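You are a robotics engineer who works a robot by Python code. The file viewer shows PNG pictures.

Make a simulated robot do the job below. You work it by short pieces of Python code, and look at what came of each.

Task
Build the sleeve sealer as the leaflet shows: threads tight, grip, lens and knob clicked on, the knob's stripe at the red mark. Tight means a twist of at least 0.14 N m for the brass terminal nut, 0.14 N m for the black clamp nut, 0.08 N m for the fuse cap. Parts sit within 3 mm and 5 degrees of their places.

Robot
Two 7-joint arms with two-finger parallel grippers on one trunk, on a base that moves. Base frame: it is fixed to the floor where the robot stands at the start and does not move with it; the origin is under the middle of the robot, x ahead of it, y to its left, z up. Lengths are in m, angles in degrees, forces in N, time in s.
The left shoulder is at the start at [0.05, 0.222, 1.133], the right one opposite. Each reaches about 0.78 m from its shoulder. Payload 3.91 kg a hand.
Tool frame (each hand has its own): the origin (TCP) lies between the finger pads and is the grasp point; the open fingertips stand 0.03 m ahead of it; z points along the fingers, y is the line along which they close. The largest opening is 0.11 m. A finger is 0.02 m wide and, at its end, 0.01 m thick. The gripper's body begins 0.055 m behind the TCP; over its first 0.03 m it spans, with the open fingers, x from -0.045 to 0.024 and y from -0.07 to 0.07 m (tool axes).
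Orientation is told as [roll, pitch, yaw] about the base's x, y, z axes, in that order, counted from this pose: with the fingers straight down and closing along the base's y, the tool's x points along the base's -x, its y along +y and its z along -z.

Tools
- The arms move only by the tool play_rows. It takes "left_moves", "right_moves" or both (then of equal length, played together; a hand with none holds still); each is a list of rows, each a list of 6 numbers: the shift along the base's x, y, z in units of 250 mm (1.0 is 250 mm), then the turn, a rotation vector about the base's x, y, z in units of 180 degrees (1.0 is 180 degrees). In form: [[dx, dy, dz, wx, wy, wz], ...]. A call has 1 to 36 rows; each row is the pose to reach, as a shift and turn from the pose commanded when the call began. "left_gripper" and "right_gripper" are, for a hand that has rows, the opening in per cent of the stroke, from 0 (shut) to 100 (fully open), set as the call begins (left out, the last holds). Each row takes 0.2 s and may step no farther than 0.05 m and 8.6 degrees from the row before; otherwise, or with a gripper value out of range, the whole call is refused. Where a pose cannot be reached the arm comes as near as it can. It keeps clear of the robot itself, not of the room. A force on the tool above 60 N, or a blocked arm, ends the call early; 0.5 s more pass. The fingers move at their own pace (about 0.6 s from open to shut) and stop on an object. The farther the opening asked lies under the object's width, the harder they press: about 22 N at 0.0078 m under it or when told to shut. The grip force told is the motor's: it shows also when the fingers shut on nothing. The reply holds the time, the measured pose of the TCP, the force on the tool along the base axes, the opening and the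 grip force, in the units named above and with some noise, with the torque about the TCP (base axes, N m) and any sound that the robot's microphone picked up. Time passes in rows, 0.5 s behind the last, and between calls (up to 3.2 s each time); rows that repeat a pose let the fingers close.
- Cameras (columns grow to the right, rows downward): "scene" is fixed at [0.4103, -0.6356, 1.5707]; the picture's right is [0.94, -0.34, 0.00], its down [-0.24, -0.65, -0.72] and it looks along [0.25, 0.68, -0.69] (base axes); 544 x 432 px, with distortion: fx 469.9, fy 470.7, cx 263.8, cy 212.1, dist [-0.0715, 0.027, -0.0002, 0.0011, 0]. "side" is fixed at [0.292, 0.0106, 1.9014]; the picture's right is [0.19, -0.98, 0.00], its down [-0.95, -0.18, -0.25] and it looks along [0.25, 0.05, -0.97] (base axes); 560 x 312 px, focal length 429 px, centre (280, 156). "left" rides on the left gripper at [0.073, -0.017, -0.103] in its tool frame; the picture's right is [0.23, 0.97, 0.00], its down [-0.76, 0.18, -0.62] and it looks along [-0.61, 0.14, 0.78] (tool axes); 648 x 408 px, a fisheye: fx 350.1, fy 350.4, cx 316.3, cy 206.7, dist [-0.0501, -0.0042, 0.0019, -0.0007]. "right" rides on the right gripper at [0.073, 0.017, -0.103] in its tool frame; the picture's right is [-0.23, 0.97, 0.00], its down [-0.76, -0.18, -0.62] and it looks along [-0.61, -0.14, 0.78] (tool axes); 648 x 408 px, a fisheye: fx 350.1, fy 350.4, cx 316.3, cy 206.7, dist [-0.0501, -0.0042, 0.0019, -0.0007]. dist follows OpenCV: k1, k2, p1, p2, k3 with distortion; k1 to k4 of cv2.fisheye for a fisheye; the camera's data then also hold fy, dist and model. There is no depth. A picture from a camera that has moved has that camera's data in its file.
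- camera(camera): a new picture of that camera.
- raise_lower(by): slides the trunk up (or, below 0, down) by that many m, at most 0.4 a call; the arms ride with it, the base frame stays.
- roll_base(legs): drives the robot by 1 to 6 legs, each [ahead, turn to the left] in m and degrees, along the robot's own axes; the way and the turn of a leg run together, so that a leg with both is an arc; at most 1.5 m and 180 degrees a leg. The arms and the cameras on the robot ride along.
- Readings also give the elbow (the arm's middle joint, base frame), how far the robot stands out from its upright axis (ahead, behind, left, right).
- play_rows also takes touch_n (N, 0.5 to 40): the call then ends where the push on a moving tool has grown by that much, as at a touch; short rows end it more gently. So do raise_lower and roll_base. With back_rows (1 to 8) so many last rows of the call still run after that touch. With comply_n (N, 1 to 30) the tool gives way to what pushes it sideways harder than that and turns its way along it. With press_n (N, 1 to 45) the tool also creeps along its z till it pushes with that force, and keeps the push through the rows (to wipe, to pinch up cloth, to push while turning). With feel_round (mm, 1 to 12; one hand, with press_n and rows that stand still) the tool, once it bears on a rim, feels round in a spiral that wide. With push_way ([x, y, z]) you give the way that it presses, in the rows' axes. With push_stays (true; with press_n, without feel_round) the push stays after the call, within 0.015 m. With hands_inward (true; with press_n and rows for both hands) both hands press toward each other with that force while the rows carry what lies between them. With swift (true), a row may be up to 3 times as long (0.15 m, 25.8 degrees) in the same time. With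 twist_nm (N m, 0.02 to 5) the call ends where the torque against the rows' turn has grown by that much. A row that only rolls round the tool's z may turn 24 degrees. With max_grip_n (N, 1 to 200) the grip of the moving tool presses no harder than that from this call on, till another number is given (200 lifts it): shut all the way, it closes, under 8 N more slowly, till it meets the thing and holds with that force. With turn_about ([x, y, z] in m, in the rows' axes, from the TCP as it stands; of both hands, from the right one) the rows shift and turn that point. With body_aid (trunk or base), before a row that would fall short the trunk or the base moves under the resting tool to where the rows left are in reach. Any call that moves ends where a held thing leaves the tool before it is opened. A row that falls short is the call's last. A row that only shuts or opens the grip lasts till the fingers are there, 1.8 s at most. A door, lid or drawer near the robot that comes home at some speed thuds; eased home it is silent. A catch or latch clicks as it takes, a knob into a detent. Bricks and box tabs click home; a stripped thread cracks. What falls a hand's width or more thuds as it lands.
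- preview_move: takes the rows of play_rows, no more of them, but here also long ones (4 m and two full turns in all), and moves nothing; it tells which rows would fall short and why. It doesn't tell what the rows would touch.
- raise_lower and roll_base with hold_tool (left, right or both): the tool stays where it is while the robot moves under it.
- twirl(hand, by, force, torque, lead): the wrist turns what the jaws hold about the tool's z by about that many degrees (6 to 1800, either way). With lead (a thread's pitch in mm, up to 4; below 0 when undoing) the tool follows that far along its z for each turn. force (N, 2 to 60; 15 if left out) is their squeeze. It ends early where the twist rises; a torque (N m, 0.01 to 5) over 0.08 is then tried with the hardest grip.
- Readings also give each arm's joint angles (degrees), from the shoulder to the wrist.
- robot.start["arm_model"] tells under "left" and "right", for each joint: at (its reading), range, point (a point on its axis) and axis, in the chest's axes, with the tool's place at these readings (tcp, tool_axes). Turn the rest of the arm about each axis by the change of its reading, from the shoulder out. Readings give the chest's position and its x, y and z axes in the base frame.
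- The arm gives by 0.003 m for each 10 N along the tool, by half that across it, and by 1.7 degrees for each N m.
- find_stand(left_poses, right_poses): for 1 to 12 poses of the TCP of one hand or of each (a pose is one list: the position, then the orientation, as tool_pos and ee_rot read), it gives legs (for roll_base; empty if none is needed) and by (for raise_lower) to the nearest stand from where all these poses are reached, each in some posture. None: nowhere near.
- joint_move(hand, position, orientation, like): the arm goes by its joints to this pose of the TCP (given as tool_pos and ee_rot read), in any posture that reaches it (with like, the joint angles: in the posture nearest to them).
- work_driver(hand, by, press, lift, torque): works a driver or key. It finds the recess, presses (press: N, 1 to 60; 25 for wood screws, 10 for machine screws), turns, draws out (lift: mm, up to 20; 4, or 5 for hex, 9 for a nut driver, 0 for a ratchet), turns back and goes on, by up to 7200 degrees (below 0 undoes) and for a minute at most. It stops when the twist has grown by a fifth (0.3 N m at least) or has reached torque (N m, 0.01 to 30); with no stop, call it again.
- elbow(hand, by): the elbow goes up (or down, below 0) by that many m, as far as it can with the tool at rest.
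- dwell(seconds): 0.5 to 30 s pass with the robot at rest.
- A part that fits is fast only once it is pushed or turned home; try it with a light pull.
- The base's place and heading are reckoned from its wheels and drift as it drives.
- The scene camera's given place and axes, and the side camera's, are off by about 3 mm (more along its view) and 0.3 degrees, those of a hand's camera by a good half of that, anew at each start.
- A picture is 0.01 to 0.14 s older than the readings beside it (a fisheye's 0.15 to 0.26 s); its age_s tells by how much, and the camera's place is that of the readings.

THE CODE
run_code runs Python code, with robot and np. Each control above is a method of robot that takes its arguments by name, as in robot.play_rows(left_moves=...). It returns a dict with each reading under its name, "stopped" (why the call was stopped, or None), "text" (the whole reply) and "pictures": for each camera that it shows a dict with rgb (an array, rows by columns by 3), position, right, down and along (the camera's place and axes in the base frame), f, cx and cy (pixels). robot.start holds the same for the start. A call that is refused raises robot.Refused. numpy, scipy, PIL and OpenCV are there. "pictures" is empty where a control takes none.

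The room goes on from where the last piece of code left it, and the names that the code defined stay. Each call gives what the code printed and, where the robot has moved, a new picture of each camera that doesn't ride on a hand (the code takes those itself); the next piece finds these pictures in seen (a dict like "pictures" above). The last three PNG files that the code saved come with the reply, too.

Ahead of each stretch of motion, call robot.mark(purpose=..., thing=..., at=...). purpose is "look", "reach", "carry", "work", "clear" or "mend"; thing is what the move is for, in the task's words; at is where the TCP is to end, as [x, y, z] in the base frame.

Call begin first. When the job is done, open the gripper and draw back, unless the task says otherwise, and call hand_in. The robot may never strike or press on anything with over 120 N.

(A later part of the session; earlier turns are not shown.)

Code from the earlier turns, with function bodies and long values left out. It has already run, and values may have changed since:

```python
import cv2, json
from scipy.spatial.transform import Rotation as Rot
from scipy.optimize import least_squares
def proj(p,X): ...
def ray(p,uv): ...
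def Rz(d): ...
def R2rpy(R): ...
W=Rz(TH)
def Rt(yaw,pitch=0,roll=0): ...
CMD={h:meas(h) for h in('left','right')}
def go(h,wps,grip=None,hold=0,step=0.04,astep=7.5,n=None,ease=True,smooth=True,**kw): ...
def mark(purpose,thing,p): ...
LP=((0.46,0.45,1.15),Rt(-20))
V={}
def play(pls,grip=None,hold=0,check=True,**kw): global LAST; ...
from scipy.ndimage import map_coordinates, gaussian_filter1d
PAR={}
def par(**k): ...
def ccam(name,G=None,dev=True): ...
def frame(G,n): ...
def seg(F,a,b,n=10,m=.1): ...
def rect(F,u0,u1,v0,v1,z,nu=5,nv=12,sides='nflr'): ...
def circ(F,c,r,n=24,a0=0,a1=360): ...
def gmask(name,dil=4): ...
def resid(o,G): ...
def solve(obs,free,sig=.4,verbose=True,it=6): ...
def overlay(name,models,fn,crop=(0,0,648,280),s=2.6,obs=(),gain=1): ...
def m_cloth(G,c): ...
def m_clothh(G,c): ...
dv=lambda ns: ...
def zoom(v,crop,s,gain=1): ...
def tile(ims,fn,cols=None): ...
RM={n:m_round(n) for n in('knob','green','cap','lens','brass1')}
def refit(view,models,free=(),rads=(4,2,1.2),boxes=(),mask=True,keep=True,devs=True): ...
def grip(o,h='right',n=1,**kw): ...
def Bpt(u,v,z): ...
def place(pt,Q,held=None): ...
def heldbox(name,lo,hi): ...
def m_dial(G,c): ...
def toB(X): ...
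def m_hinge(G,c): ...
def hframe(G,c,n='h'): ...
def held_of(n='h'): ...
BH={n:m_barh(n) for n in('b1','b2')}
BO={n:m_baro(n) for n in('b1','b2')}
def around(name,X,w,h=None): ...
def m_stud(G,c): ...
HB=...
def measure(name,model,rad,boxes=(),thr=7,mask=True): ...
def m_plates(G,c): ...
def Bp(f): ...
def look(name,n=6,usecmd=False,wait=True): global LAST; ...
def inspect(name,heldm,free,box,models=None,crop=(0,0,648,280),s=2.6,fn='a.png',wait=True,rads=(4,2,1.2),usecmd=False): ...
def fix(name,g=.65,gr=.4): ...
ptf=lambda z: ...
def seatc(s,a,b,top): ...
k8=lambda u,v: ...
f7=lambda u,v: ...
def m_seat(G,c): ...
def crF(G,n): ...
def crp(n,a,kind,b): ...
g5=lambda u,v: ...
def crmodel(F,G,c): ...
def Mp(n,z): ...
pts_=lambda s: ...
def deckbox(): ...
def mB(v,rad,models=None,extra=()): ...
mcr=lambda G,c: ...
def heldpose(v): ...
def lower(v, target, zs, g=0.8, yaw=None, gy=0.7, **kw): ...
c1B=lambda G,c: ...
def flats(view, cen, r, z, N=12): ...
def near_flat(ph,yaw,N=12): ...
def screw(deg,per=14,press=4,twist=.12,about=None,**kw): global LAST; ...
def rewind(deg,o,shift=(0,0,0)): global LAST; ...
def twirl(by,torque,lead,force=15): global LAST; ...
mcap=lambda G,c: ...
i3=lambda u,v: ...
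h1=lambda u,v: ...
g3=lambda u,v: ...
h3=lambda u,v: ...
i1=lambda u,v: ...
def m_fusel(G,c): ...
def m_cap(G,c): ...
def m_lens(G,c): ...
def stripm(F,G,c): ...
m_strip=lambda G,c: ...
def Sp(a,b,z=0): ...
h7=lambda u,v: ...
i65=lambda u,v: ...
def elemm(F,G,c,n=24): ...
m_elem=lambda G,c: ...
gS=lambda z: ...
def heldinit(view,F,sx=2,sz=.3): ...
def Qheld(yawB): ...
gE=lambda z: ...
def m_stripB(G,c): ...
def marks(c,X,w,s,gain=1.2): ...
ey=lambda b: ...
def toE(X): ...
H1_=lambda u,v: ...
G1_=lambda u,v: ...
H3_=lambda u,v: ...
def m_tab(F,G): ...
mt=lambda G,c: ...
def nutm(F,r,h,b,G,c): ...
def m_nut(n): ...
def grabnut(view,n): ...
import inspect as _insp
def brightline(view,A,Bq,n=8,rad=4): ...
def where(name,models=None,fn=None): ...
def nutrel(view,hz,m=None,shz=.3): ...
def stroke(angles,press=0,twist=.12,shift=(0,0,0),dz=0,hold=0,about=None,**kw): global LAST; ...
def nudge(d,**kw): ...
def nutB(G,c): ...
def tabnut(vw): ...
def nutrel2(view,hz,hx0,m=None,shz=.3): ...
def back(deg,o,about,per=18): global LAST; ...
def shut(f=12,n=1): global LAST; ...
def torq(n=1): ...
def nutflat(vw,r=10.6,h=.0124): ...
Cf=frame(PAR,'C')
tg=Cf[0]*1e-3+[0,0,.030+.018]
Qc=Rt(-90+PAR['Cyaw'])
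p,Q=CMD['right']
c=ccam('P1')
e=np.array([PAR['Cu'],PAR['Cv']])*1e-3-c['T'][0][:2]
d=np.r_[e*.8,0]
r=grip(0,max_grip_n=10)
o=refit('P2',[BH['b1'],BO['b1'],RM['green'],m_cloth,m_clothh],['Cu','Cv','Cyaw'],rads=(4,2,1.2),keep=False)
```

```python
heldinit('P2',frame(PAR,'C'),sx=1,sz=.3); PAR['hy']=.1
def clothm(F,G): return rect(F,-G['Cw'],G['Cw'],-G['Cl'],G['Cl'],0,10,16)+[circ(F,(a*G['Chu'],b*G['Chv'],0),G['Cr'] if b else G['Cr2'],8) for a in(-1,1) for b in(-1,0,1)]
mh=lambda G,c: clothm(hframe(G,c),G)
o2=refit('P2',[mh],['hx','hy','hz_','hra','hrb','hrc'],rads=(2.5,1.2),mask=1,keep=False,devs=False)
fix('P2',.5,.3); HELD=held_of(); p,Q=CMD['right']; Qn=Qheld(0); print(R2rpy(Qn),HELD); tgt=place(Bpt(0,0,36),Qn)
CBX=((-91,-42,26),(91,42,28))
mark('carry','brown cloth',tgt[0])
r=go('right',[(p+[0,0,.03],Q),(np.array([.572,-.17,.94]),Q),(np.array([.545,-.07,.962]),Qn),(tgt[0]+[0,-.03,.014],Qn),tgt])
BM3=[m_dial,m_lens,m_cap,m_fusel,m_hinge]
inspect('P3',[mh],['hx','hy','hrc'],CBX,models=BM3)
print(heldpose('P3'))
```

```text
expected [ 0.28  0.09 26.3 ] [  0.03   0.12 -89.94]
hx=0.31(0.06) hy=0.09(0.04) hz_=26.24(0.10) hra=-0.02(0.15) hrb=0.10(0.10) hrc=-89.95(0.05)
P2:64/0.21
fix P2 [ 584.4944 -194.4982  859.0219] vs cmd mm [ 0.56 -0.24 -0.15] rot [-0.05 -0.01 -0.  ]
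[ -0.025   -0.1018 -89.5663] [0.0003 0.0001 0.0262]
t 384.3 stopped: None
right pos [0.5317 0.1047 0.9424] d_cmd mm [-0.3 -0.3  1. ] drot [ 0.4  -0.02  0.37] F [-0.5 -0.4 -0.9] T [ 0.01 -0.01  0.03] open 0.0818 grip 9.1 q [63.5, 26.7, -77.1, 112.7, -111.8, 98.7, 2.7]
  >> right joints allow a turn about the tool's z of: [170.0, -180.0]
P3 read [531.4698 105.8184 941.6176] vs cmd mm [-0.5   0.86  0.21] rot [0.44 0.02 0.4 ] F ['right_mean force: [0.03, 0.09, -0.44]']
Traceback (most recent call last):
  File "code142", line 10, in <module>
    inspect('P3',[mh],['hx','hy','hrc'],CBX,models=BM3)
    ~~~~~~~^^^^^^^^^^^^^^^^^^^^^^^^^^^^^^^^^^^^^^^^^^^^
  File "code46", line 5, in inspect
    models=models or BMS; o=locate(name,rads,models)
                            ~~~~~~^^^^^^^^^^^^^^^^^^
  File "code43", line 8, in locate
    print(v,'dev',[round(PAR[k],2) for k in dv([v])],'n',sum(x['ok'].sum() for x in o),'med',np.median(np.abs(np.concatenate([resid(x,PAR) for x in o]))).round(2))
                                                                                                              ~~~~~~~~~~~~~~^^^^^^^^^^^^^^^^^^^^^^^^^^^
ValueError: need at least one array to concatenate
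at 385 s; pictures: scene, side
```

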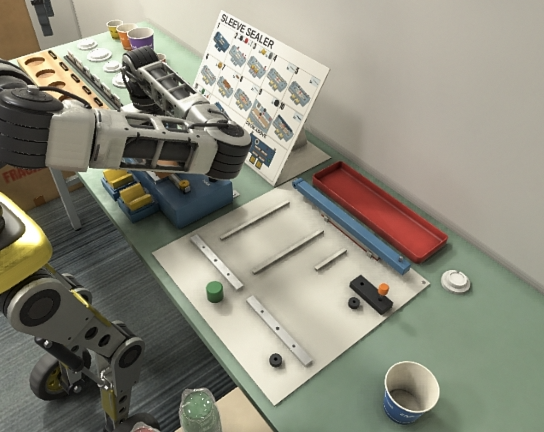

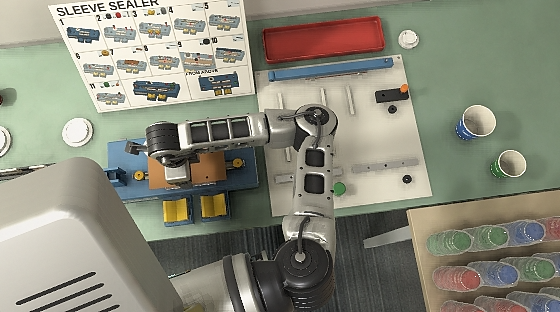

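```python
overlay('P3',BM3+[mh,m_plates,m_stud],'a.png',(0,0,648,300),2.6)
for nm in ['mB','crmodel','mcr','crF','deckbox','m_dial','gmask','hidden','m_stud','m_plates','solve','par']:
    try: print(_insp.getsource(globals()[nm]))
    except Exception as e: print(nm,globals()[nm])
print([(n,np.round(R2rpy(V[n]['tcp'][1]))[2],toB(V[n]['tcp'][0]).round()) for n in V if 'tcp' in V[n]])
```

```text
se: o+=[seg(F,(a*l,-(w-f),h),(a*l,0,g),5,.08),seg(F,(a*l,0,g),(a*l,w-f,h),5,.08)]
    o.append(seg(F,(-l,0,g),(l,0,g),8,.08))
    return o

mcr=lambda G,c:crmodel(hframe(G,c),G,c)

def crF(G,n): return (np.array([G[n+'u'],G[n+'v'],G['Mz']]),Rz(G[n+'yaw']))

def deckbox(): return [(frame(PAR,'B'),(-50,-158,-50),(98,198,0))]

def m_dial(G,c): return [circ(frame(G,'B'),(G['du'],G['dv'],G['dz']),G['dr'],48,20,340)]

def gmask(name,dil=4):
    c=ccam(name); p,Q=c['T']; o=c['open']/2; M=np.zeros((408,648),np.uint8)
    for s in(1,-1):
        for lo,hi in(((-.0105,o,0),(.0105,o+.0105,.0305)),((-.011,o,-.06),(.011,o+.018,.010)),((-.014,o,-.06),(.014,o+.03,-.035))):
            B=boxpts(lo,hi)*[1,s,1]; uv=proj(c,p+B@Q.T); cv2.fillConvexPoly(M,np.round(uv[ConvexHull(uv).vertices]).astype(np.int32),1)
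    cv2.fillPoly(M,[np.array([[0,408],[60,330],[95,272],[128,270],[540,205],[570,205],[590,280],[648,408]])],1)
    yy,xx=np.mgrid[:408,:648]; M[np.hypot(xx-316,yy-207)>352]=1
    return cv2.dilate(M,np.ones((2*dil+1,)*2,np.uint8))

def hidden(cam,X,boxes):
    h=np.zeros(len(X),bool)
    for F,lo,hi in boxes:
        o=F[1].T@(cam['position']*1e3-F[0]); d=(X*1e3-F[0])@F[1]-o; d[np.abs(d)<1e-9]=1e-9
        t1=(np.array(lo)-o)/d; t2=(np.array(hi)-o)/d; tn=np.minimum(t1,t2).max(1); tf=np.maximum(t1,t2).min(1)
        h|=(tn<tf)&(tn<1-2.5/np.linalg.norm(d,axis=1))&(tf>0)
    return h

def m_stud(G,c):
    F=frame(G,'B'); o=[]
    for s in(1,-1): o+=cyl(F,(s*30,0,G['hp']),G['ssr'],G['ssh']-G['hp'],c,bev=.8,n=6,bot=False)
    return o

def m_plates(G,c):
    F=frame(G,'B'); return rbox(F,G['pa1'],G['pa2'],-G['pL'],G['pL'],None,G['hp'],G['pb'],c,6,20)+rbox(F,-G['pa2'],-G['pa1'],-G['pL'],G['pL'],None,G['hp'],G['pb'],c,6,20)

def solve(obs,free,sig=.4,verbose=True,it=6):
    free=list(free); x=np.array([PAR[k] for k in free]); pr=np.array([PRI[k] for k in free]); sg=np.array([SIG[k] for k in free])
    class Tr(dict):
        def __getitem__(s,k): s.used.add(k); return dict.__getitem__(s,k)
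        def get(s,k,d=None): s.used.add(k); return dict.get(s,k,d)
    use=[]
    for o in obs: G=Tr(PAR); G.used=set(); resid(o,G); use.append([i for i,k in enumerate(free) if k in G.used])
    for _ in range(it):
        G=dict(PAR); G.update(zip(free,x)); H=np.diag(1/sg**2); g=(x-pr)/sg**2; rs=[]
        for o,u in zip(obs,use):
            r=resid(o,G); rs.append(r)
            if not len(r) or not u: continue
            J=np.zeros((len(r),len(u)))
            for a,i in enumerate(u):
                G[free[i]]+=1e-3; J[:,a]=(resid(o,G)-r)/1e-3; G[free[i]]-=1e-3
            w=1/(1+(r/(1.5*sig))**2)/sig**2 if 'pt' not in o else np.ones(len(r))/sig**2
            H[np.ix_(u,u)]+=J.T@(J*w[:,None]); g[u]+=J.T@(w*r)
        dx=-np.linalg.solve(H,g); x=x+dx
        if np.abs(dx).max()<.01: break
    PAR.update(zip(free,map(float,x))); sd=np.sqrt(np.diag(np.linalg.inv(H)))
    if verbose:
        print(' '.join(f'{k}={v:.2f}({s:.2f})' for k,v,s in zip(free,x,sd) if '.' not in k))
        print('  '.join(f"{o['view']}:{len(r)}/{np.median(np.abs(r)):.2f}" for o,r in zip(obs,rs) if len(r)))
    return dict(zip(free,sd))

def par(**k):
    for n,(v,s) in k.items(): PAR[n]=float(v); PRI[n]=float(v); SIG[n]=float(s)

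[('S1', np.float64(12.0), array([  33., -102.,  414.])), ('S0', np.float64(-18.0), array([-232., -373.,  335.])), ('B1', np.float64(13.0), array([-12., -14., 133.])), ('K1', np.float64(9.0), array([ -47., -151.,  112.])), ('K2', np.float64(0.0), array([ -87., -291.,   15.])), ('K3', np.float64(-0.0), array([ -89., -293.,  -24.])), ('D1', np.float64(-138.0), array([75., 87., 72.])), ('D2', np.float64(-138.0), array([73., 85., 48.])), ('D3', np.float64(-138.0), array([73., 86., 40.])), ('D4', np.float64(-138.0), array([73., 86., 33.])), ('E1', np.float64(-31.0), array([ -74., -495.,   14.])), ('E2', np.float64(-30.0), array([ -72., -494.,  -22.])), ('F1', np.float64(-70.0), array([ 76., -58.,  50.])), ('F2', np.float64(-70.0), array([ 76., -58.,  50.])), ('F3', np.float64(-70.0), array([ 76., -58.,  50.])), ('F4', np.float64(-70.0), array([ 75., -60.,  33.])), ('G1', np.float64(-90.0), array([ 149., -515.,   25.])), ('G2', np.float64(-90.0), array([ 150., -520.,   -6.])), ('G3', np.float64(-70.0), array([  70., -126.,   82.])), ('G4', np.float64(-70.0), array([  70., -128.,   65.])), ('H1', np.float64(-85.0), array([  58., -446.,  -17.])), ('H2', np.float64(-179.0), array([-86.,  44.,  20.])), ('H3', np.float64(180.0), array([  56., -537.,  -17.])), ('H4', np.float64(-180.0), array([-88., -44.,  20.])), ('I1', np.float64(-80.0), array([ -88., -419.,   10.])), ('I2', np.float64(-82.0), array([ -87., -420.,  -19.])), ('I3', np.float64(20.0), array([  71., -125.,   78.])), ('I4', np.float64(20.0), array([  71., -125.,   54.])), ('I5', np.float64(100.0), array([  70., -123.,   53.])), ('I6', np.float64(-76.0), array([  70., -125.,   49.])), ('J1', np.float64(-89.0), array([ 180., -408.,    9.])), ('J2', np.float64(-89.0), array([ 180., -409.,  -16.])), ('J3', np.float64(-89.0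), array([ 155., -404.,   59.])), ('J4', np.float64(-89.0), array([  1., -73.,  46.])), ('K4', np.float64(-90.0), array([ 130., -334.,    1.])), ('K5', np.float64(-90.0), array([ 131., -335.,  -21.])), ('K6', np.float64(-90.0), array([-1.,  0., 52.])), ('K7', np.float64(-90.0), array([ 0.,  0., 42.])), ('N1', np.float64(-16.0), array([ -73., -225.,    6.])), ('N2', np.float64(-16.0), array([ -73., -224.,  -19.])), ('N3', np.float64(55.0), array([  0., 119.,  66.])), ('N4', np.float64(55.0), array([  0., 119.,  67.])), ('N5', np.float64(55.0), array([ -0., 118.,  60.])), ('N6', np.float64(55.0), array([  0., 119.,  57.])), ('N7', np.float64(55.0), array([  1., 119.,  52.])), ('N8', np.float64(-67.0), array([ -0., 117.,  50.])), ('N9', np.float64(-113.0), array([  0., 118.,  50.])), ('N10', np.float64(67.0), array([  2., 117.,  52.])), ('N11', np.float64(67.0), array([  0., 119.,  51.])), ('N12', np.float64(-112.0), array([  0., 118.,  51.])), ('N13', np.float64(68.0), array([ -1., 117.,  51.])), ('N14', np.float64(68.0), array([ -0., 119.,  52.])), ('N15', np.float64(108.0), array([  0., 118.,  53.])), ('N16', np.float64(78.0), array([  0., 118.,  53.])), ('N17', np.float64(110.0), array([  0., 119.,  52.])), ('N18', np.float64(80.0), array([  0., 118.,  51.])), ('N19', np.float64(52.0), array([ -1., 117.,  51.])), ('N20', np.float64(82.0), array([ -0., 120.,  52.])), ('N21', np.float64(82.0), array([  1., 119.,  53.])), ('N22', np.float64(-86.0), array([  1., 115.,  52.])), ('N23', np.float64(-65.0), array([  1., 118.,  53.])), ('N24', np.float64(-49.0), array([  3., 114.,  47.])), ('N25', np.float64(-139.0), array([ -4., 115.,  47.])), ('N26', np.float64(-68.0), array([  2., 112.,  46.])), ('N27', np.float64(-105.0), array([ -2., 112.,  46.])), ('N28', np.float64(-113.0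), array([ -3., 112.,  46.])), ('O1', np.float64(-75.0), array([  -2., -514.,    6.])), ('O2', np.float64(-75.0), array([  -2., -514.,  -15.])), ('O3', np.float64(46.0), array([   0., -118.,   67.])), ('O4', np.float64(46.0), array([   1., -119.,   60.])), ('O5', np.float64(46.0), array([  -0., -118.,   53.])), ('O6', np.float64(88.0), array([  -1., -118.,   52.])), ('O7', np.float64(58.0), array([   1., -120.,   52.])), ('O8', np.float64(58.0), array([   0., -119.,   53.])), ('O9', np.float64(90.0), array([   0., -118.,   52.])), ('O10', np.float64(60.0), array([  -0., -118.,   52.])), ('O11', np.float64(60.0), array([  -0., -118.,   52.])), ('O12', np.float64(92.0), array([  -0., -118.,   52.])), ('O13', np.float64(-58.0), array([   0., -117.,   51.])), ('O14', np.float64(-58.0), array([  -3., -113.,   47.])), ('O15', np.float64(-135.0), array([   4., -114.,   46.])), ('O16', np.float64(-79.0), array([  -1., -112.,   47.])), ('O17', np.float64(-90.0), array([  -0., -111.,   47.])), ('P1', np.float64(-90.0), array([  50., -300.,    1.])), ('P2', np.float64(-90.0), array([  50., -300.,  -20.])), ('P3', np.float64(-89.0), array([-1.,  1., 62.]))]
at 385 s; pictures: a.png
```

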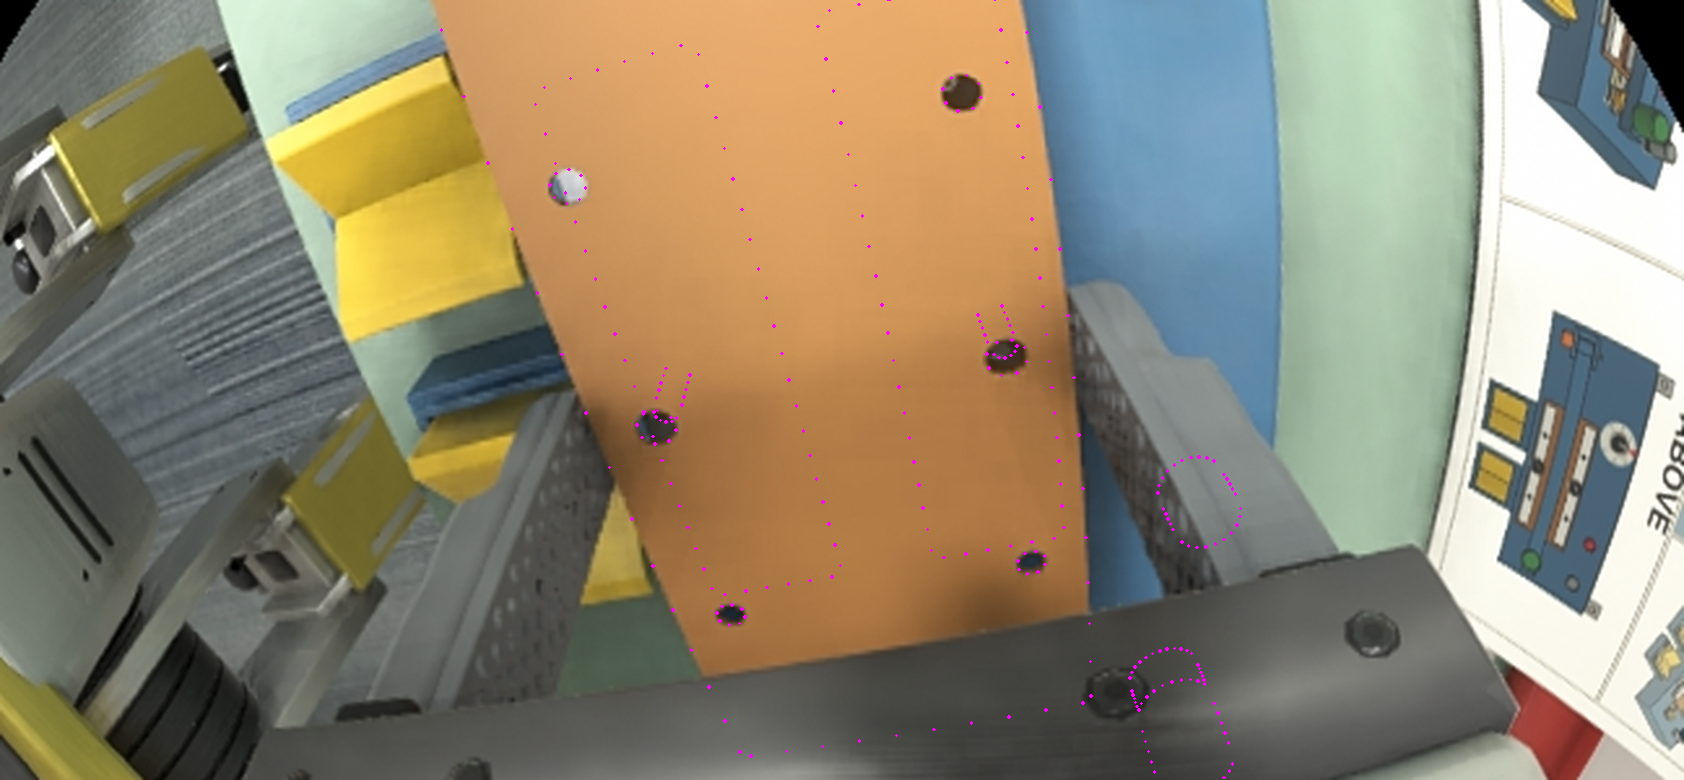

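```python
print({k:round(PAR[k],2) for k in PAR if '.' not in k})
print([ (vw,[round(PAR[k],2) for k in dv([vw])]) for vw in ['K6','K7','J4']]); print(heldpose.__name__, LP if 'LP' in globals() else None)
overlay('K6',[m_plates,m_stud,m_lens],'b.png',(0,0,648,300),2.6)
```

```text
{'mx': -0.4, 'my': -1.42, 'mz': -1.88, 'ma': -0.01, 'mb': -0.09, 'mc': -0.18, 'Bu': 532.05, 'Bv': 105.22, 'Bz': 879.16, 'Byaw': 0.38, 'pa1': 10.41, 'pa2': 40.86, 'pL': 60.08, 'hp': 10.87, 'tv': 118.12, 'ts': 8.82, 'ht': 9.39, 'du': 71.65, 'dv': 84.59, 'dr': 26.51, 'bf': 98.97, 'br': -158.76, 'bl': 198.21, 'bn': -48.0, 'Cu': 584.59, 'Cv': -194.27, 'Cz': 832.72, 'Cyaw': 0.33, 'Cw': 41.0, 'Cl': 90.01, 'Chu': 30.01, 'Chv': 44.93, 'Cr': 2.82, 'Cr2': 3.4, 'fw': 9.32, 'fg': 1.09, 'fz': 30.0, 'Mz': 823.5, 'knobu': 447.03, 'knobv': -186.41, 'knobr': 13.71, 'knobh': 16.75, 'greenu': 449.35, 'greenv': -253.72, 'greenr': 15.66, 'greenh': 28.77, 'capu': 447.2, 'capv': -314.27, 'capr': 10.73, 'caph': 23.63, 'lensu': 462.7, 'lensv': -388.67, 'lensr': 8.58, 'lensh': 12.98, 'brass1u': 460.23, 'brass1v': -119.58, 'brass1r': 10.4, 'brass1h': 11.0, 'mf': 0, 'Hu': 446.61, 'Hv': -189.27, 'dz': 1.3, 'h1': 12.06, 'h2': 17.93, 'hv0': 155.29, 'hv1': 194.7, 'hz': 55.63, 'hhv': 174.93, 'hhz': 40.83, 'hhr': 3.75, 'sr': 3.14, 'hx': 0.31, 'hy': 0.09, 'hz_': 26.24, 'black1u': 455.27, 'black1v': -431.91, 'black1r': 11.0, 'black1h': 11.0, 'brass2u': 532.24, 'brass2v': -408.67, 'brass2r': 10.4, 'brass2h': 11.0, 'b1u': 496.02, 'b1v': -184.92, 'b1yaw': 0.42, 'b2u': 497.25, 'b2v': -384.66, 'b2yaw': 0.4, 'bh': 7.73, 'bw': 8.0, 'bL': 85.0, 'bhr': 2.73, 'bhr2': 3.22, 'lu': 74.82, 'lv': -59.77, 'lr': 3.68, 'lh': 7.3, 'fu': 69.78, 'fv': -124.84, 'fr': 10.29, 'fh': 10.0, 'fr2': 4.54, 'fh2': 18.49, 'fr3': 4.61, 'pb': 0.86, 'tb': 1.01, 'tsr':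 2.42, 'tsh': 20.06, 'ssr': 2.4, 'ssh': 29.89, 'su': 29.96, 'scu': -87.83, 'scv': 44.93, 'shu': 25.74, 'shv': 28.9, 'sz': -34.51, 'srh': 5.55, 'srt': 2.93, 'cl': 24.92, 'cw': 27.93, 'ch': 23.63, 'cg': 7.4, 'cf': 6.29, 'c1u': 592.21, 'c1v': -340.73, 'c1yaw': 94.39, 'c2u': 590.75, 'c2v': -431.28, 'c2yaw': 0.14, 'hrc': -89.95, 'k1u': -88.51, 'k1v': 45.56, 'k1yaw': 0.21, 'kz': 13.33, 'Su': 713.72, 'Sv': -227.89, 'Sz': 838.73, 'Syaw': 0.45, 'Sw': 7.87, 'SL': 107.86, 'Sh': 7.04, 'Eu': 666.08, 'Ev': -228.68, 'Ez': 831.94, 'Eyaw': 0.34, 'Ew': 3.25, 'Er': 3.31, 'Ep': 117.92, 'Ee': 7.06, 'hra': -0.02, 'hrb': 0.1, 'Tu': 0.0, 'Tv': 0.0, 'Tyaw': 0.0, 'tbv': 134, 'tbh': 10, 'tbw': 6.0, 'black2u': 645.51, 'black2v': -430.18, 'black2r': 11.0, 'black2h': 11.0, 'nr': 10.7, 'nh': 12.4, 'kr': 10.49, 'kh': 12.03, 'nhr': 2.54, 'nb': 3.72, 'kb': 2.68, 'qu': 0.04, 'qv': 118.33, 'qz': 10.17}
[('K6', [0.72, -0.17, -0.54, -0.02, -0.03, -0.08]), ('K7', [0.16, -0.35, -0.16, 0.02, 0.04, -0.1]), ('J4', [-0.35, -0.43, -0.14, 0.06, 0.04, -0.04])]
heldpose ((0.46, 0.45, 1.15), array([[-0.9397,  0.342 ,  0.    ],
       [ 0.342 ,  0.9397,  0.    ],
       [ 0.    ,  0.    , -1.    ]]))
at 385 s; pictures: b.png
```

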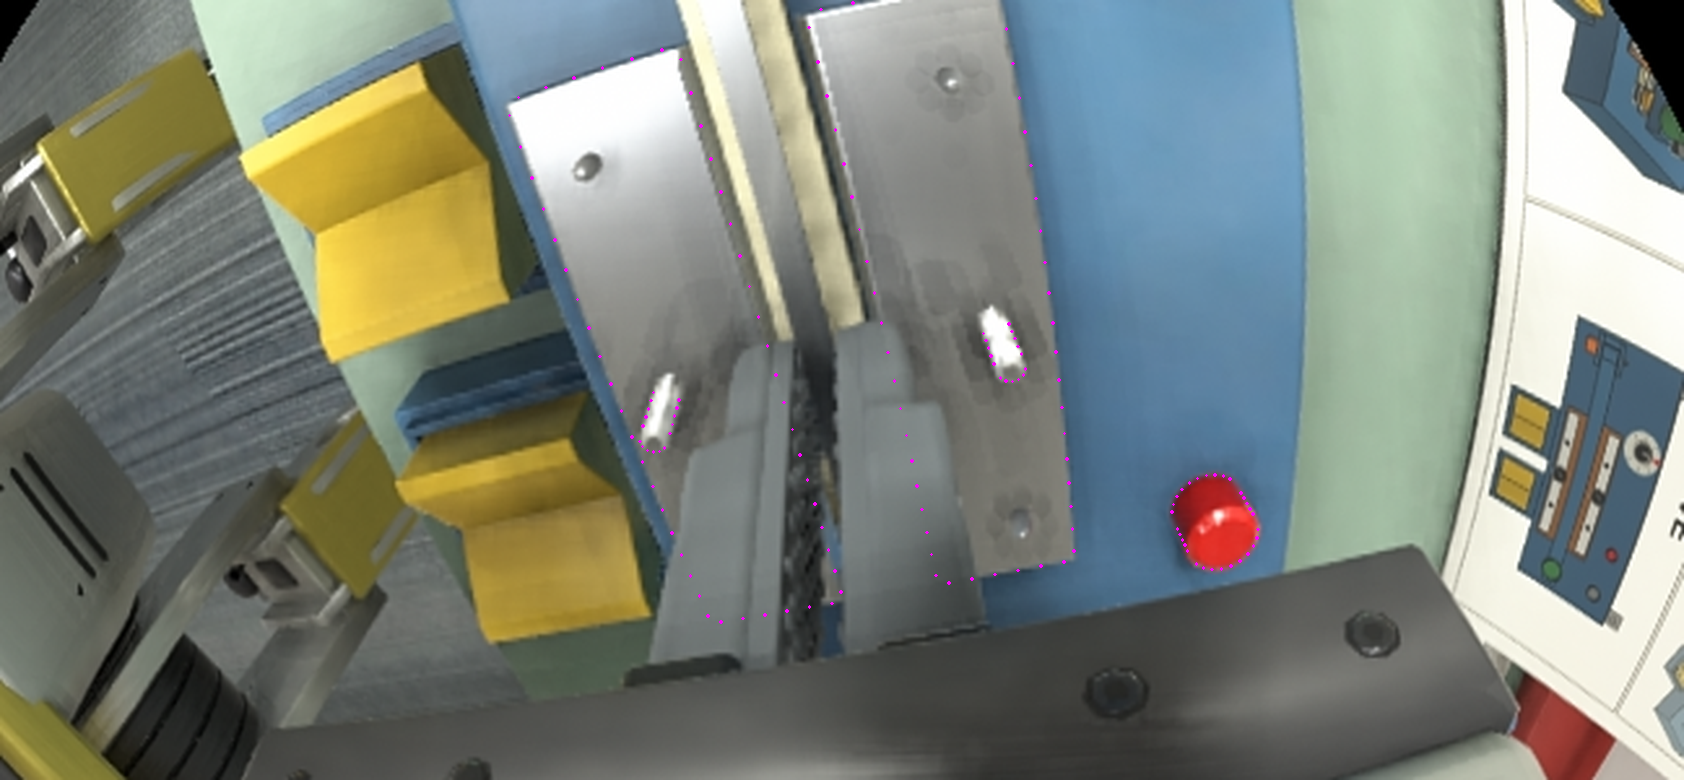

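```python
def crB(G,n):
    F=frame(G,'B'); return (F[0]+F[1]@np.array([G[n+'u'],G[n+'v'],G[n+'z']]),F[1]@Rz(G[n+'yaw']))
par(k1u=(-88,1),k1v=(45.3,1),k1z=(-34.5,1),k1yaw=(0,1),k2u=(-88,1),k2v=(-45,1),k2z=(-34.5,1),k2yaw=(0,1),bfe=(99,1))
m_k1=lambda G,c:crmodel(crB(G,'k1'),G,c); m_k2=lambda G,c:crmodel(crB(G,'k2'),G,c)
m_far=lambda G,c:[seg(frame(G,'B'),(G['bfe'],-100,.3),(G['bfe'],100,.3),30,0)]
for rad in (5,2.5,1.2):
    oo=[measure(vw,m,rad,thr=6,mask=2) for vw in ('K6','K7') for m in (m_k1,m_k2,m_far)]
    solve(oo,['k1u','k1v','k1z','k1yaw','k2u','k2v','k2z','k2yaw','bfe'],verbose=rad==1.2)
def transfer(A,Bv,model,rad,boxes=()):
    a=measure(A,model,1.5,thr=8,mask=2); ra=np.full(len(a['ok']),np.nan); ra[a['ok']]=resid(a,PAR)
    b=measure(Bv,model,rad,boxes,thr=8,mask=2); keep=np.isfinite(ra[b['ok']])&(np.abs(ra[b['ok']])<1)
    idx=np.where(b['ok'])[0]; off=ra[idx][keep]; ok=np.zeros_like(b['ok']); ok[idx[keep]]=True
    return dict(view=Bv,model=model,ok=ok,n=b['n'][keep],m=b['m'][keep]-b['n'][keep]*off[:,None]*-1*-1*-1*-1*1*(1) if False else b['m'][keep]-b['n'][keep]*(-off[:,None])*-1*-1)
def transfer(A,Bv,model,rad,boxes=()):
    a=measure(A,model,1.5,thr=8,mask=2); ra=np.full(len(a['ok']),np.nan); ra[a['ok']]=resid(a,PAR)
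    b=measure(Bv,model,rad,boxes,thr=8,mask=2); keep=np.isfinite(ra[b['ok']])&(np.abs(ra[b['ok']])<1)
    idx=np.where(b['ok'])[0]; off=ra[idx][keep]; ok=np.zeros_like(b['ok']); ok[idx[keep]]=True
    return dict(view=Bv,model=model,ok=ok,n=b['n'][keep],m=b['m'][keep]+b['n'][keep]*off[:,None])
def gray(vw):
    if 'g' not in V[vw]: V[vw]['g']=cv2.GaussianBlur(np.asarray(V[vw]['rgb'],np.float32).mean(2),(0,0),.7)
    return V[vw]['g']
def patches(A,Bv,plane,region,N=40,w=5):
    # corners of view A inside region (mask), laid on plane=(point,normal), found again in view Bv
    cA=ccam(A); cB=ccam(Bv); gA=gray(A); gB=gray(Bv); MB=gmask(Bv,w+2); M=((gmask(A,w+2)==0)&region).astype(np.uint8)
    P0=cv2.goodFeaturesToTrack(gA,N,.02,8,mask=M,blockSize=5); X=[];U=[]
    if P0 is None: return None
    gy,gx=np.mgrid[-w:w+1,-w:w+1]; g=np.stack([gx.ravel(),gy.ravel()],1)
    for q in P0[:,0]:
        d=ray(cA,q+g); o=cA['position']; Xp=o+d*(((plane[0]-o)@plane[1])/(d@plane[1]))[:,None]; uv=proj(cB,Xp); c0=uv[len(g)//2]
        if not(w+3<c0[0]<644-w and w+3<c0[1]<400) or MB[int(c0[1]),int(c0[0])]: continue
        a=map_coordinates(gA,[(q+g)[:,1],(q+g)[:,0]],order=1); a=(a-a.mean())/a.std()
        def f(s):
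            b=map_coordinates(gB,[uv[:,1]+s[1],uv[:,0]+s[0]],order=1); return (b-b.mean())/(b.std()+1e-6)-a
        s0=min(((i,j) for i in range(-3,4) for j in range(-3,4)),key=lambda s:(f(s)**2).sum())
        r=least_squares(f,np.array(s0)+.01,diff_step=None,jac=lambda s:np.stack([(f(s+e)-f(s-e))/.6 for e in (np.array([.3,0]),np.array([0,.3]))],1))
        if (r.fun**2).mean()<.15: X.append(Xp[len(g)//2]); U.append(c0+r.x)
    X=np.array(X); return dict(view=Bv,pt=lambda G,c:X,m=np.array(U),w=.7,ok=np.ones(len(X),bool))
yy,xx=np.mgrid[:408,:648]
LEAF=(np.array([.735,0.1,.823]),np.array([.272,0,-.148])/np.hypot(.272,.148))
def locate2(vw,ref='K6',extra=()):
    hb=[heldbox(vw,*HB[vw])] if vw in HB else []
    for rad in (4,2,1.2):
        o=[transfer(ref,vw,m,rad,hb) for m in (m_k1,m_k2,m_far)+tuple(extra)]; o=[x for x in o if x['ok'].sum()>2]
        pl=patches(ref,vw,LEAF,(xx>572)&(yy<235)); pf=patches(ref,vw,(np.zeros(3),np.array([0,0,1.])),(xx>40)&(xx<125)&(yy>105)&(yy<165)&(xx<60+.45*yy))
        o+=[x for x in (pl,pf) if x and len(x['m'])>2]; sd=solve(o,dv([vw]),verbose=rad==1.2)
    print(vw,'dev',[round(PAR[k],2) for k in dv([vw])],'sd',[round(sd[k],2) for k in dv([vw])]); return o
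o=locate2('P3'); o2=refit('P3',[mh],['hx','hy','hrc','hra','hrb'],rads=(2.5,1.2),mask=1,keep=False,devs=False); print(heldpose('P3'))
old=[PAR[k] for k in dv(['P3'])]; o=locate2('P3','K7'); print(heldpose('P3'))
for k,x in zip(dv(['P3']),old): PAR[k]=(PAR[k]+x)/2
overlay('P3',[m_k1,m_k2,m_far,mh],'a.png',(0,0,648,300),2.6,obs=o)
tile([overlay('P3',[m_stud,mh],None,around('P3',Bpt(s*30,0,33),14),14,gain=1.8) for s in(-1,1)],'b.png')
```

```text
k1u=-88.75(0.13) k1v=45.41(0.05) k1z=-35.27(0.21) k1yaw=-0.11(0.11) k2u=-88.73(0.19) k2v=-46.44(0.19) k2z=-34.94(0.32) k2yaw=-0.05(0.16) bfe=98.11(0.04)
K6:44/0.19  K6:34/0.25  K6:18/0.18  K7:37/0.20  K7:33/0.27  K7:18/0.07

P3:33/0.10  P3:6/0.13  P3:13/0.19  P3:58/0.02  P3:76/0.05
P3 dev [0.78, -0.05, 0.13, 0.03, -0.04, 0.03] sd [np.float64(0.08), np.float64(0.06), np.float64(0.09), np.float64(0.03), np.float64(0.02), np.float64(0.02)]
hx=0.41(0.05) hy=0.08(0.04) hrc=-89.96(0.05) hra=0.12(0.15) hrb=0.19(0.10)
P3:64/0.20
(array([ 0.29,  1.13, 36.35]), array([0.56, 0.11, 0.44]))

P3:32/0.12  P3:6/0.14  P3:13/0.17  P3:46/0.03  P3:20/0.05
P3 dev [0.76, -0.29, 0.15, 0.07, 0.0, 0.02] sd [np.float64(0.09), np.float64(0.08), np.float64(0.09), np.float64(0.04), np.float64(0.03), np.float64(0.02)]
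(array([ 0.24,  0.91, 36.36]), array([0.6 , 0.16, 0.43]))
at 385 s; pictures: a.png, b.png
```

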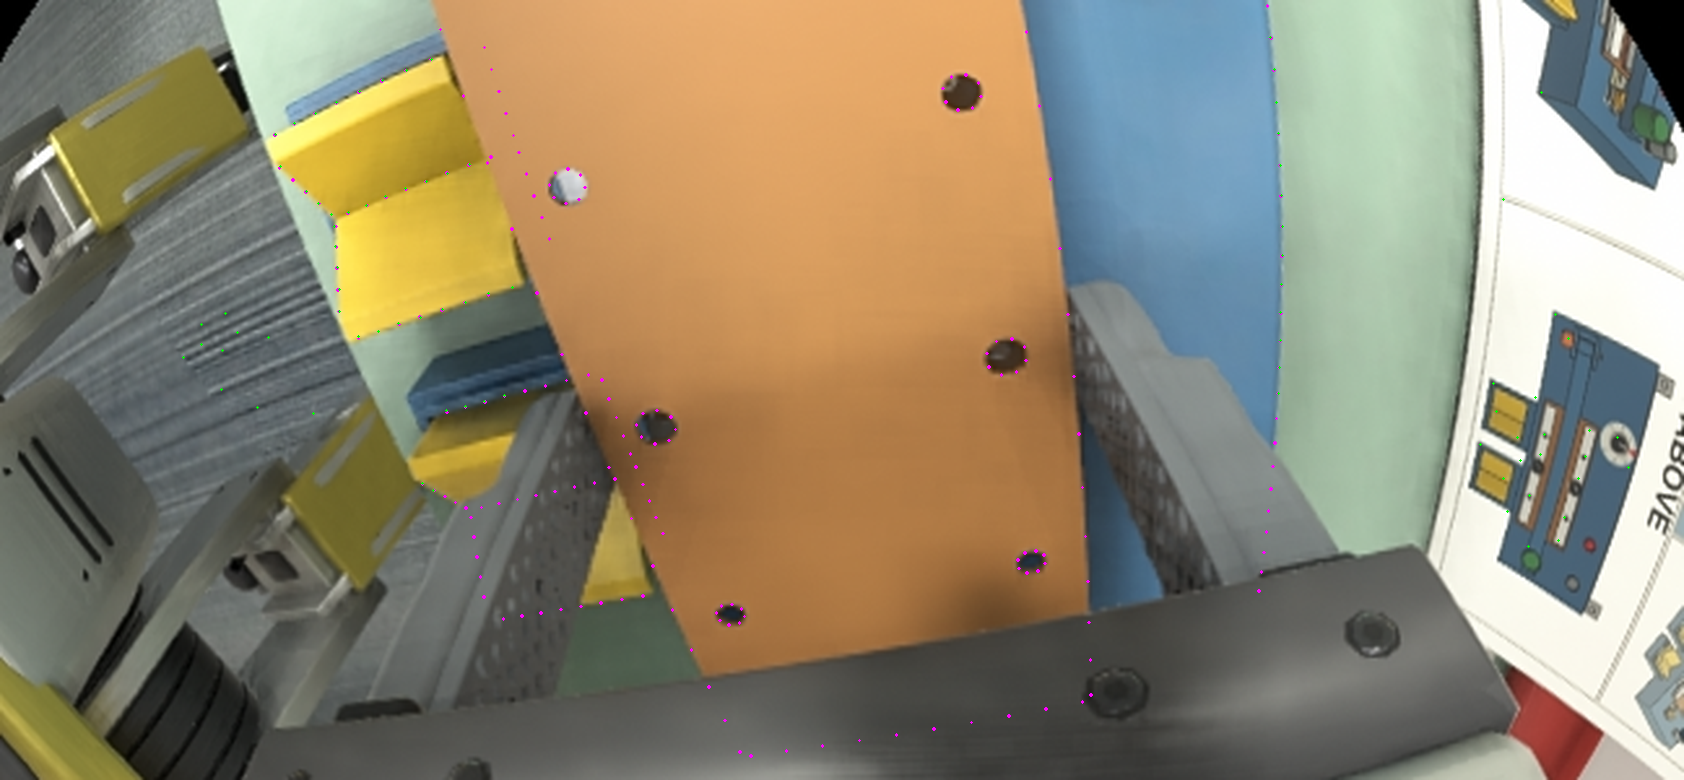

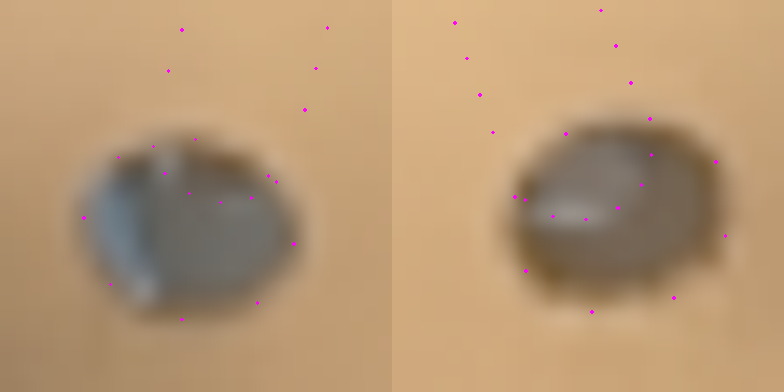

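```python
fix('P3',.8,.6)
p,Q=CMD['right']; 
def lower2(v,target,zs,g=.8,gr=.7,**kw):
    # as lower, but also levels the held frame and turns it to yaw 0 (mod 180) in B
    F=hframe(PAR,ccam(v)); b=toB(F[0]*1e-3); Bf=frame(PAR,'B'); p,Q=CMD['right']; d=g*(np.array(target)-b[:2])
    Rr=Bf[1].T@F[1]; Rr=Rr if Rr[0,0]>0 else Rr@Rz(180); rv=-gr*Rot.from_matrix(Rr).as_rotvec(); Q2=Rot.from_rotvec(Bf[1]@rv).as_matrix()@Q; p=p+Q@held_of()-Q2@held_of()
    print('shift',d.round(2),'rot',np.degrees(rv).round(2)); pl=[(p+Bf[1]@np.array([d[0],d[1],z-b[2]])*1e-3,Q2) for z in zs]
    r=play({'right':pl},**kw); p,Q=CMD['right']; print('held (by readings) in B',toB(p+Q@held_of()).round(2)); return r
r=lower2('P3',(0,0),[34.5,33],touch_n=1.5)
look('P4'); HB['P4']=CBX; o=locate2('P4'); o2=refit('P4',[mh],['hx','hy','hrc','hra','hrb'],rads=(2.5,1.2),mask=1,keep=False,devs=False); print(heldpose('P4'))
tile([overlay('P4',[m_stud,mh],None,around('P4',Bpt(s*30,0,31),14),14,gain=1.8) for s in(-1,1)],'b.png')
```

```text
fix P3 [532.2408 105.6516 941.757 ] vs cmd mm [0.27 0.69 0.35] rot [ 0.5  -0.    0.43]
shift [-0.21 -0.82] rot [-0.41 -0.1  -0.31]
t 385.5 stopped: None
right pos [0.5312 0.1058 0.9383] d_cmd mm [-0.7  0.9 -0. ] drot [-0.09  0.07 -0.08] F [-0.  -0.4 -0.3] T [ 0.02 -0.01 -0.03] open 0.0818 grip 9.0 q [63.3, 26.2, -77.6, 112.3, -112.2, 99.0, 3.4]
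  >> right joints allow a turn about the tool's z of: [170.0, -180.0]
held (by readings) in B [-0.   -0.02 32.93]
P4 read [531.244  105.4625 938.0033] vs cmd mm [-0.69  0.58 -0.33] rot [-0.1   0.08 -0.03] F ['right_mean force: [-0.12, 0.17, -0.26]']

P4:33/0.08  P4:5/0.20  P4:13/0.17  P4:62/0.02  P4:76/0.02
P4 dev [0.3, -0.07, 0.19, -0.03, -0.06, 0.02] sd [np.float64(0.08), np.float64(0.06), np.float64(0.09), np.float64(0.03), np.float64(0.02), np.float64(0.02)]
hx=0.44(0.04) hy=0.08(0.04) hrc=-89.96(0.05) hra=0.01(0.15) hrb=0.18(0.10)
P4:63/0.22
(array([-0.4 ,  0.45, 32.79]), array([-0.16, -0.04, -0.05]))
at 386 s; pictures: scene, side, b.png
```

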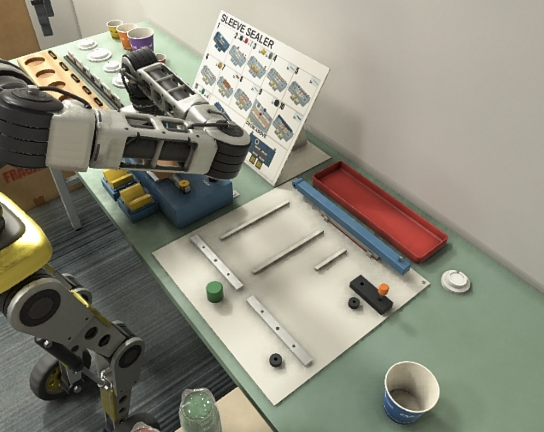

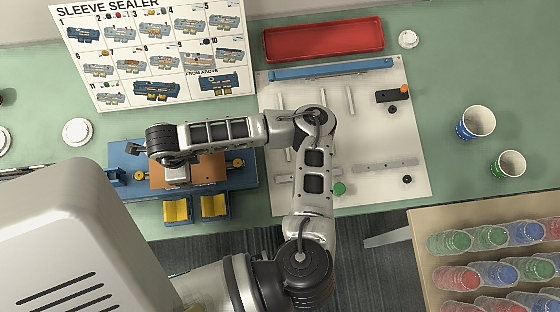

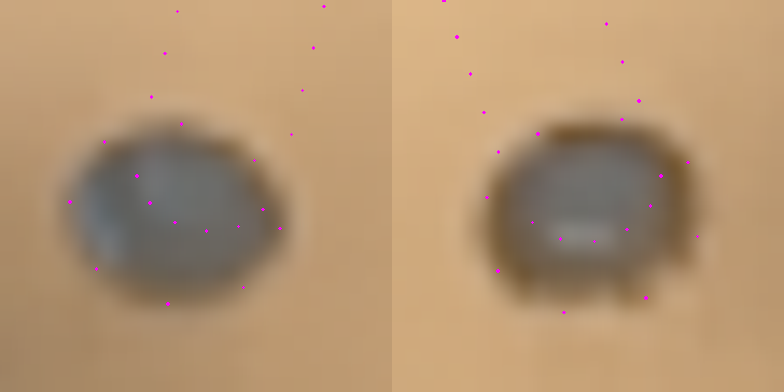

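```python
fix('P4',.8,.5)
r=lower2('P4',(0,-.1),[32.2,31,29.6,27.5,24.5,21.5,19.5],g=.75,gr=.5,touch_n=1.5)
look('P5'); HB['P5']=CBX; o=locate2('P5','K7'); o2=refit('P5',[mh],['hx','hy','hrc','hra','hrb'],rads=(2.5,1.2),mask=1,keep=False,devs=False); print(heldpose('P5'))
overlay('P5',[m_stud,mh],'a.png',(150,0,470,280),4.5)
```

```text
fix P4 [531.5422 105.3936 938.1939] vs cmd mm [-0.39  0.51 -0.14] rot [-0.13  0.02 -0.01]
shift [ 0.3  -0.42] rot [0.08 0.02 0.02]
t 387.9 stopped: None
right pos [0.5314 0.1044 0.9259] d_cmd mm [-0.5 -0.5  1. ] drot [-0.1   0.04 -0.1 ] F [ 0.1  0.1 -0.6] T [ 0.04 -0.   -0.03] open 0.0818 grip 8.9 q [62.1, 26.6, -78.8, 111.8, -113.9, 97.5, 2.8]
  >> right joints allow a turn about the tool's z of: [180.0, -180.0]
held (by readings) in B [-0.02 -0.04 19.53]
P5 read [531.5231 104.0448 925.9411] vs cmd mm [-0.41 -0.8   1.01] rot [-0.18  0.05 -0.05] F ['right_mean force: [-0.37, -0.16, -0.5]']

P5:33/0.08  P5:7/0.17  P5:14/0.18  P5:50/0.08  P5:26/0.35
P5 dev [-0.01, -0.1, -0.9, 0.02, 0.12, -0.05] sd [np.float64(0.08), np.float64(0.06), np.float64(0.08), np.float64(0.04), np.float64(0.02), np.float64(0.02)]
hx=0.36(0.05) hy=0.07(0.04) hrc=-89.93(0.05) hra=0.09(0.15) hrb=0.22(0.10)
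P5:59/0.28
(array([-0.54, -1.07, 19.63]), array([-0.14,  0.22, -0.15]))
at 388 s; pictures: scene, side, a.png
```

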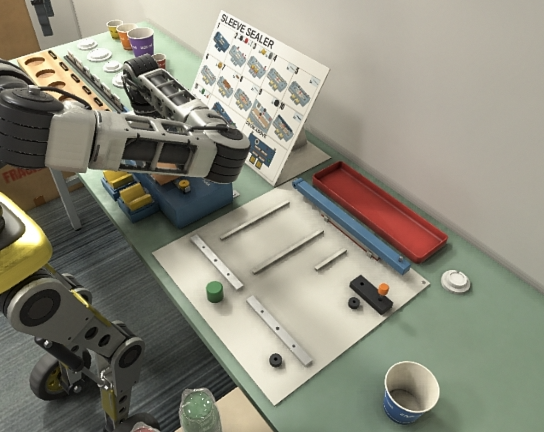

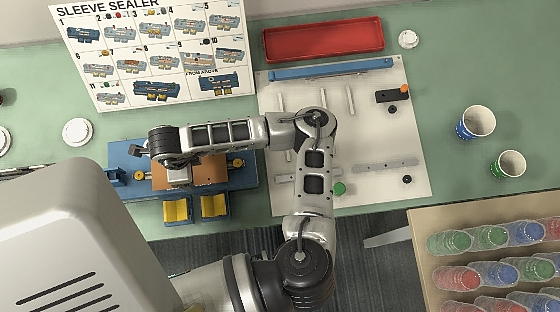

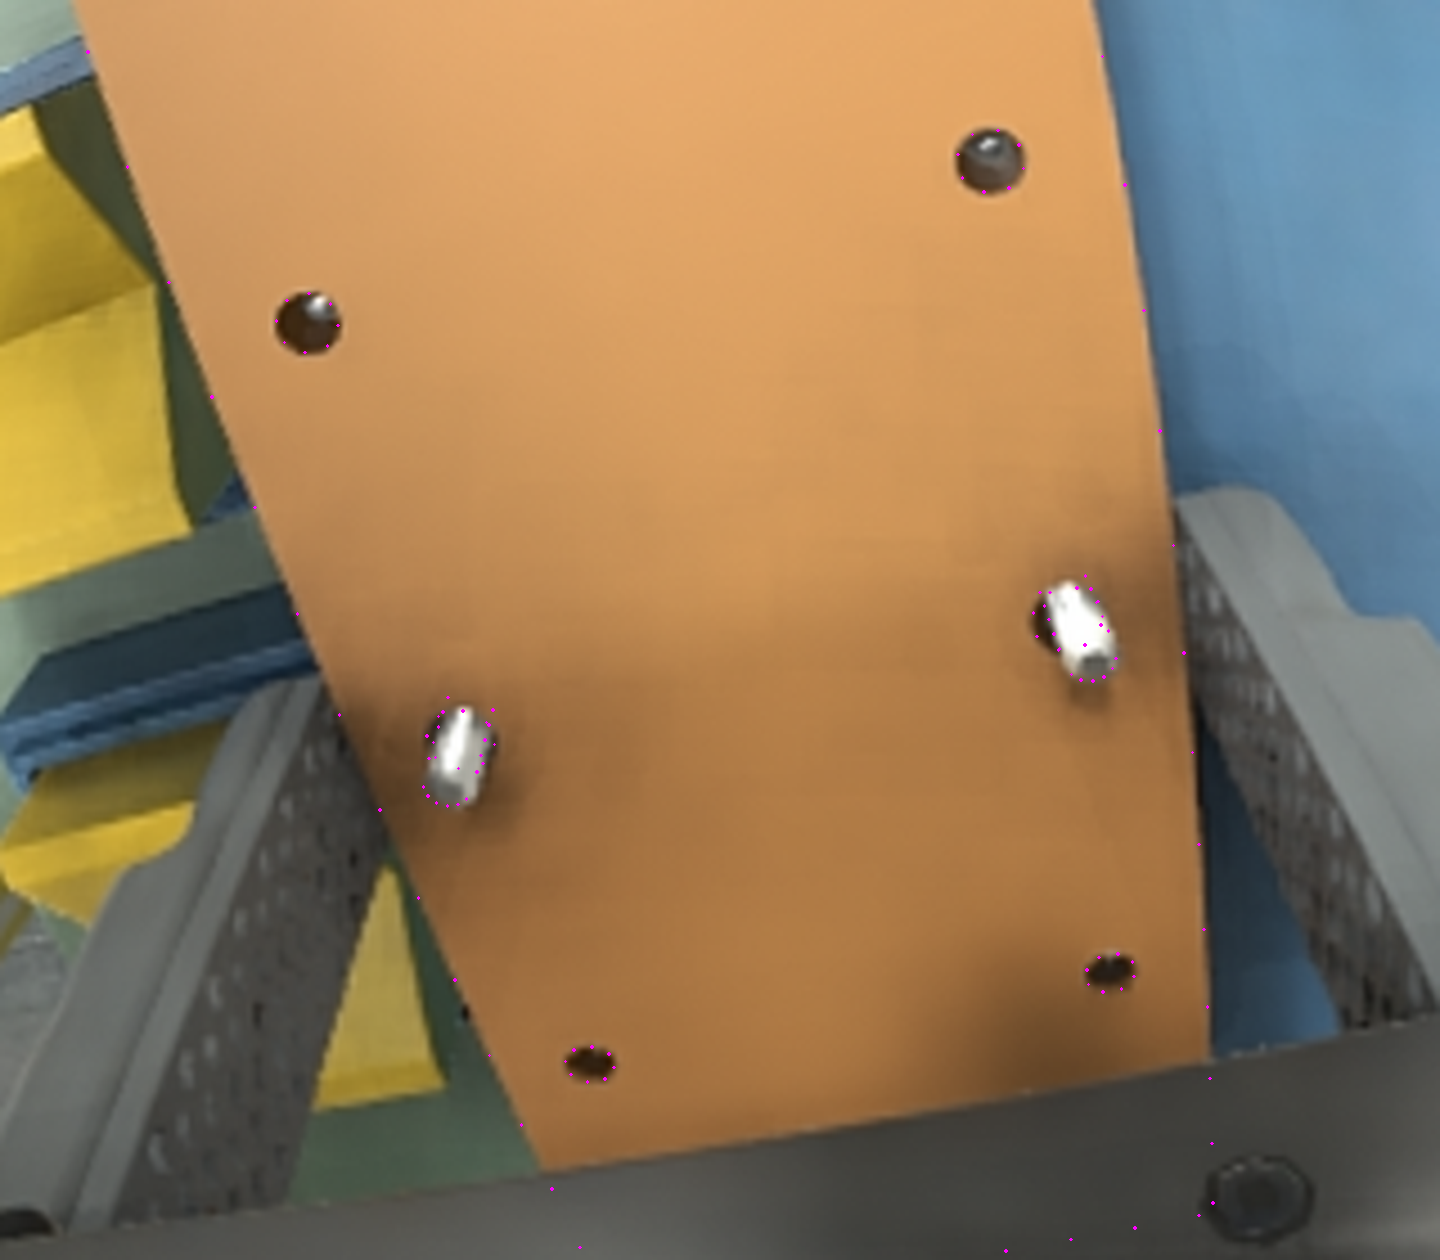

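```python
fix('P5',.8,.5)
r=lower2('P5',(0,0),[19.2,18,16.8,15.6,14.4,13.2,12.3],g=.7,gr=.5,touch_n=2)
look('P6'); HB['P6']=CBX; o=locate2('P6','K7'); o2=refit('P6',[mh],['hx','hy','hz_','hrc','hra','hrb'],rads=(2.5,1.2),mask=1,keep=False,devs=False); print(heldpose('P6'))
overlay('P6',[m_stud,mh],'a.png',(150,0,470,280),4)
```

```text
fix P5 [531.5099 103.9483 925.043 ] vs cmd mm [-0.42 -0.89  0.11] rot [-0.16  0.17 -0.1 ]
shift [0.38 0.75] rot [ 0.07 -0.11  0.07]
t 390.5 stopped: stopped in row 7 (right hand): the force on the tool changed by as much as was asked; the commanded pose now lies on the row's line, as far along as the tool got
right pos [0.5324 0.1047 0.9196] d_cmd mm [ 0.5 -0.2  1.9] drot [-0.09  0.07 -0.13] F [-0.5  0.2  1.2] T [0.02 0.02 0.01] open 0.0818 grip 8.5 q [61.7, 26.5, -79.2, 111.1, -114.5, 96.8, 2.4]
  >> right joints allow a turn about the tool's z of: [180.0, -180.0]
  >> stopped in row 7 (right hand): the force on the tool changed by as much as was asked; the commanded pose now lies on the row's line, as far along as the tool got
   synced [0.5317 0.1047 0.9198]
held (by readings) in B [-0.25 -0.26 14.39]
P6 read [531.7075 104.6944 919.8013] vs cmd mm [-0.02 -0.05  0.  ] rot [0. 0. 0.] F ['right_mean force: [0.23, 0.03, 0.27]']

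P6:33/0.07  P6:6/0.17  P6:14/0.08  P6:48/0.02  P6:28/0.04
P6 dev [0.31, 0.08, -0.54, 0.06, 0.02, -0.0] sd [np.float64(0.08), np.float64(0.06), np.float64(0.08), np.float64(0.03), np.float64(0.02), np.float64(0.02)]
hx=0.35(0.07) hy=0.11(0.04) hz_=26.22(0.10) hrc=-89.98(0.05) hra=0.13(0.16) hrb=0.25(0.10)
P6:61/0.30
(array([ 0.07, -0.21, 13.88]), array([-0.  ,  0.12, -0.05]))
at 391 s; pictures: scene, side, a.png
```

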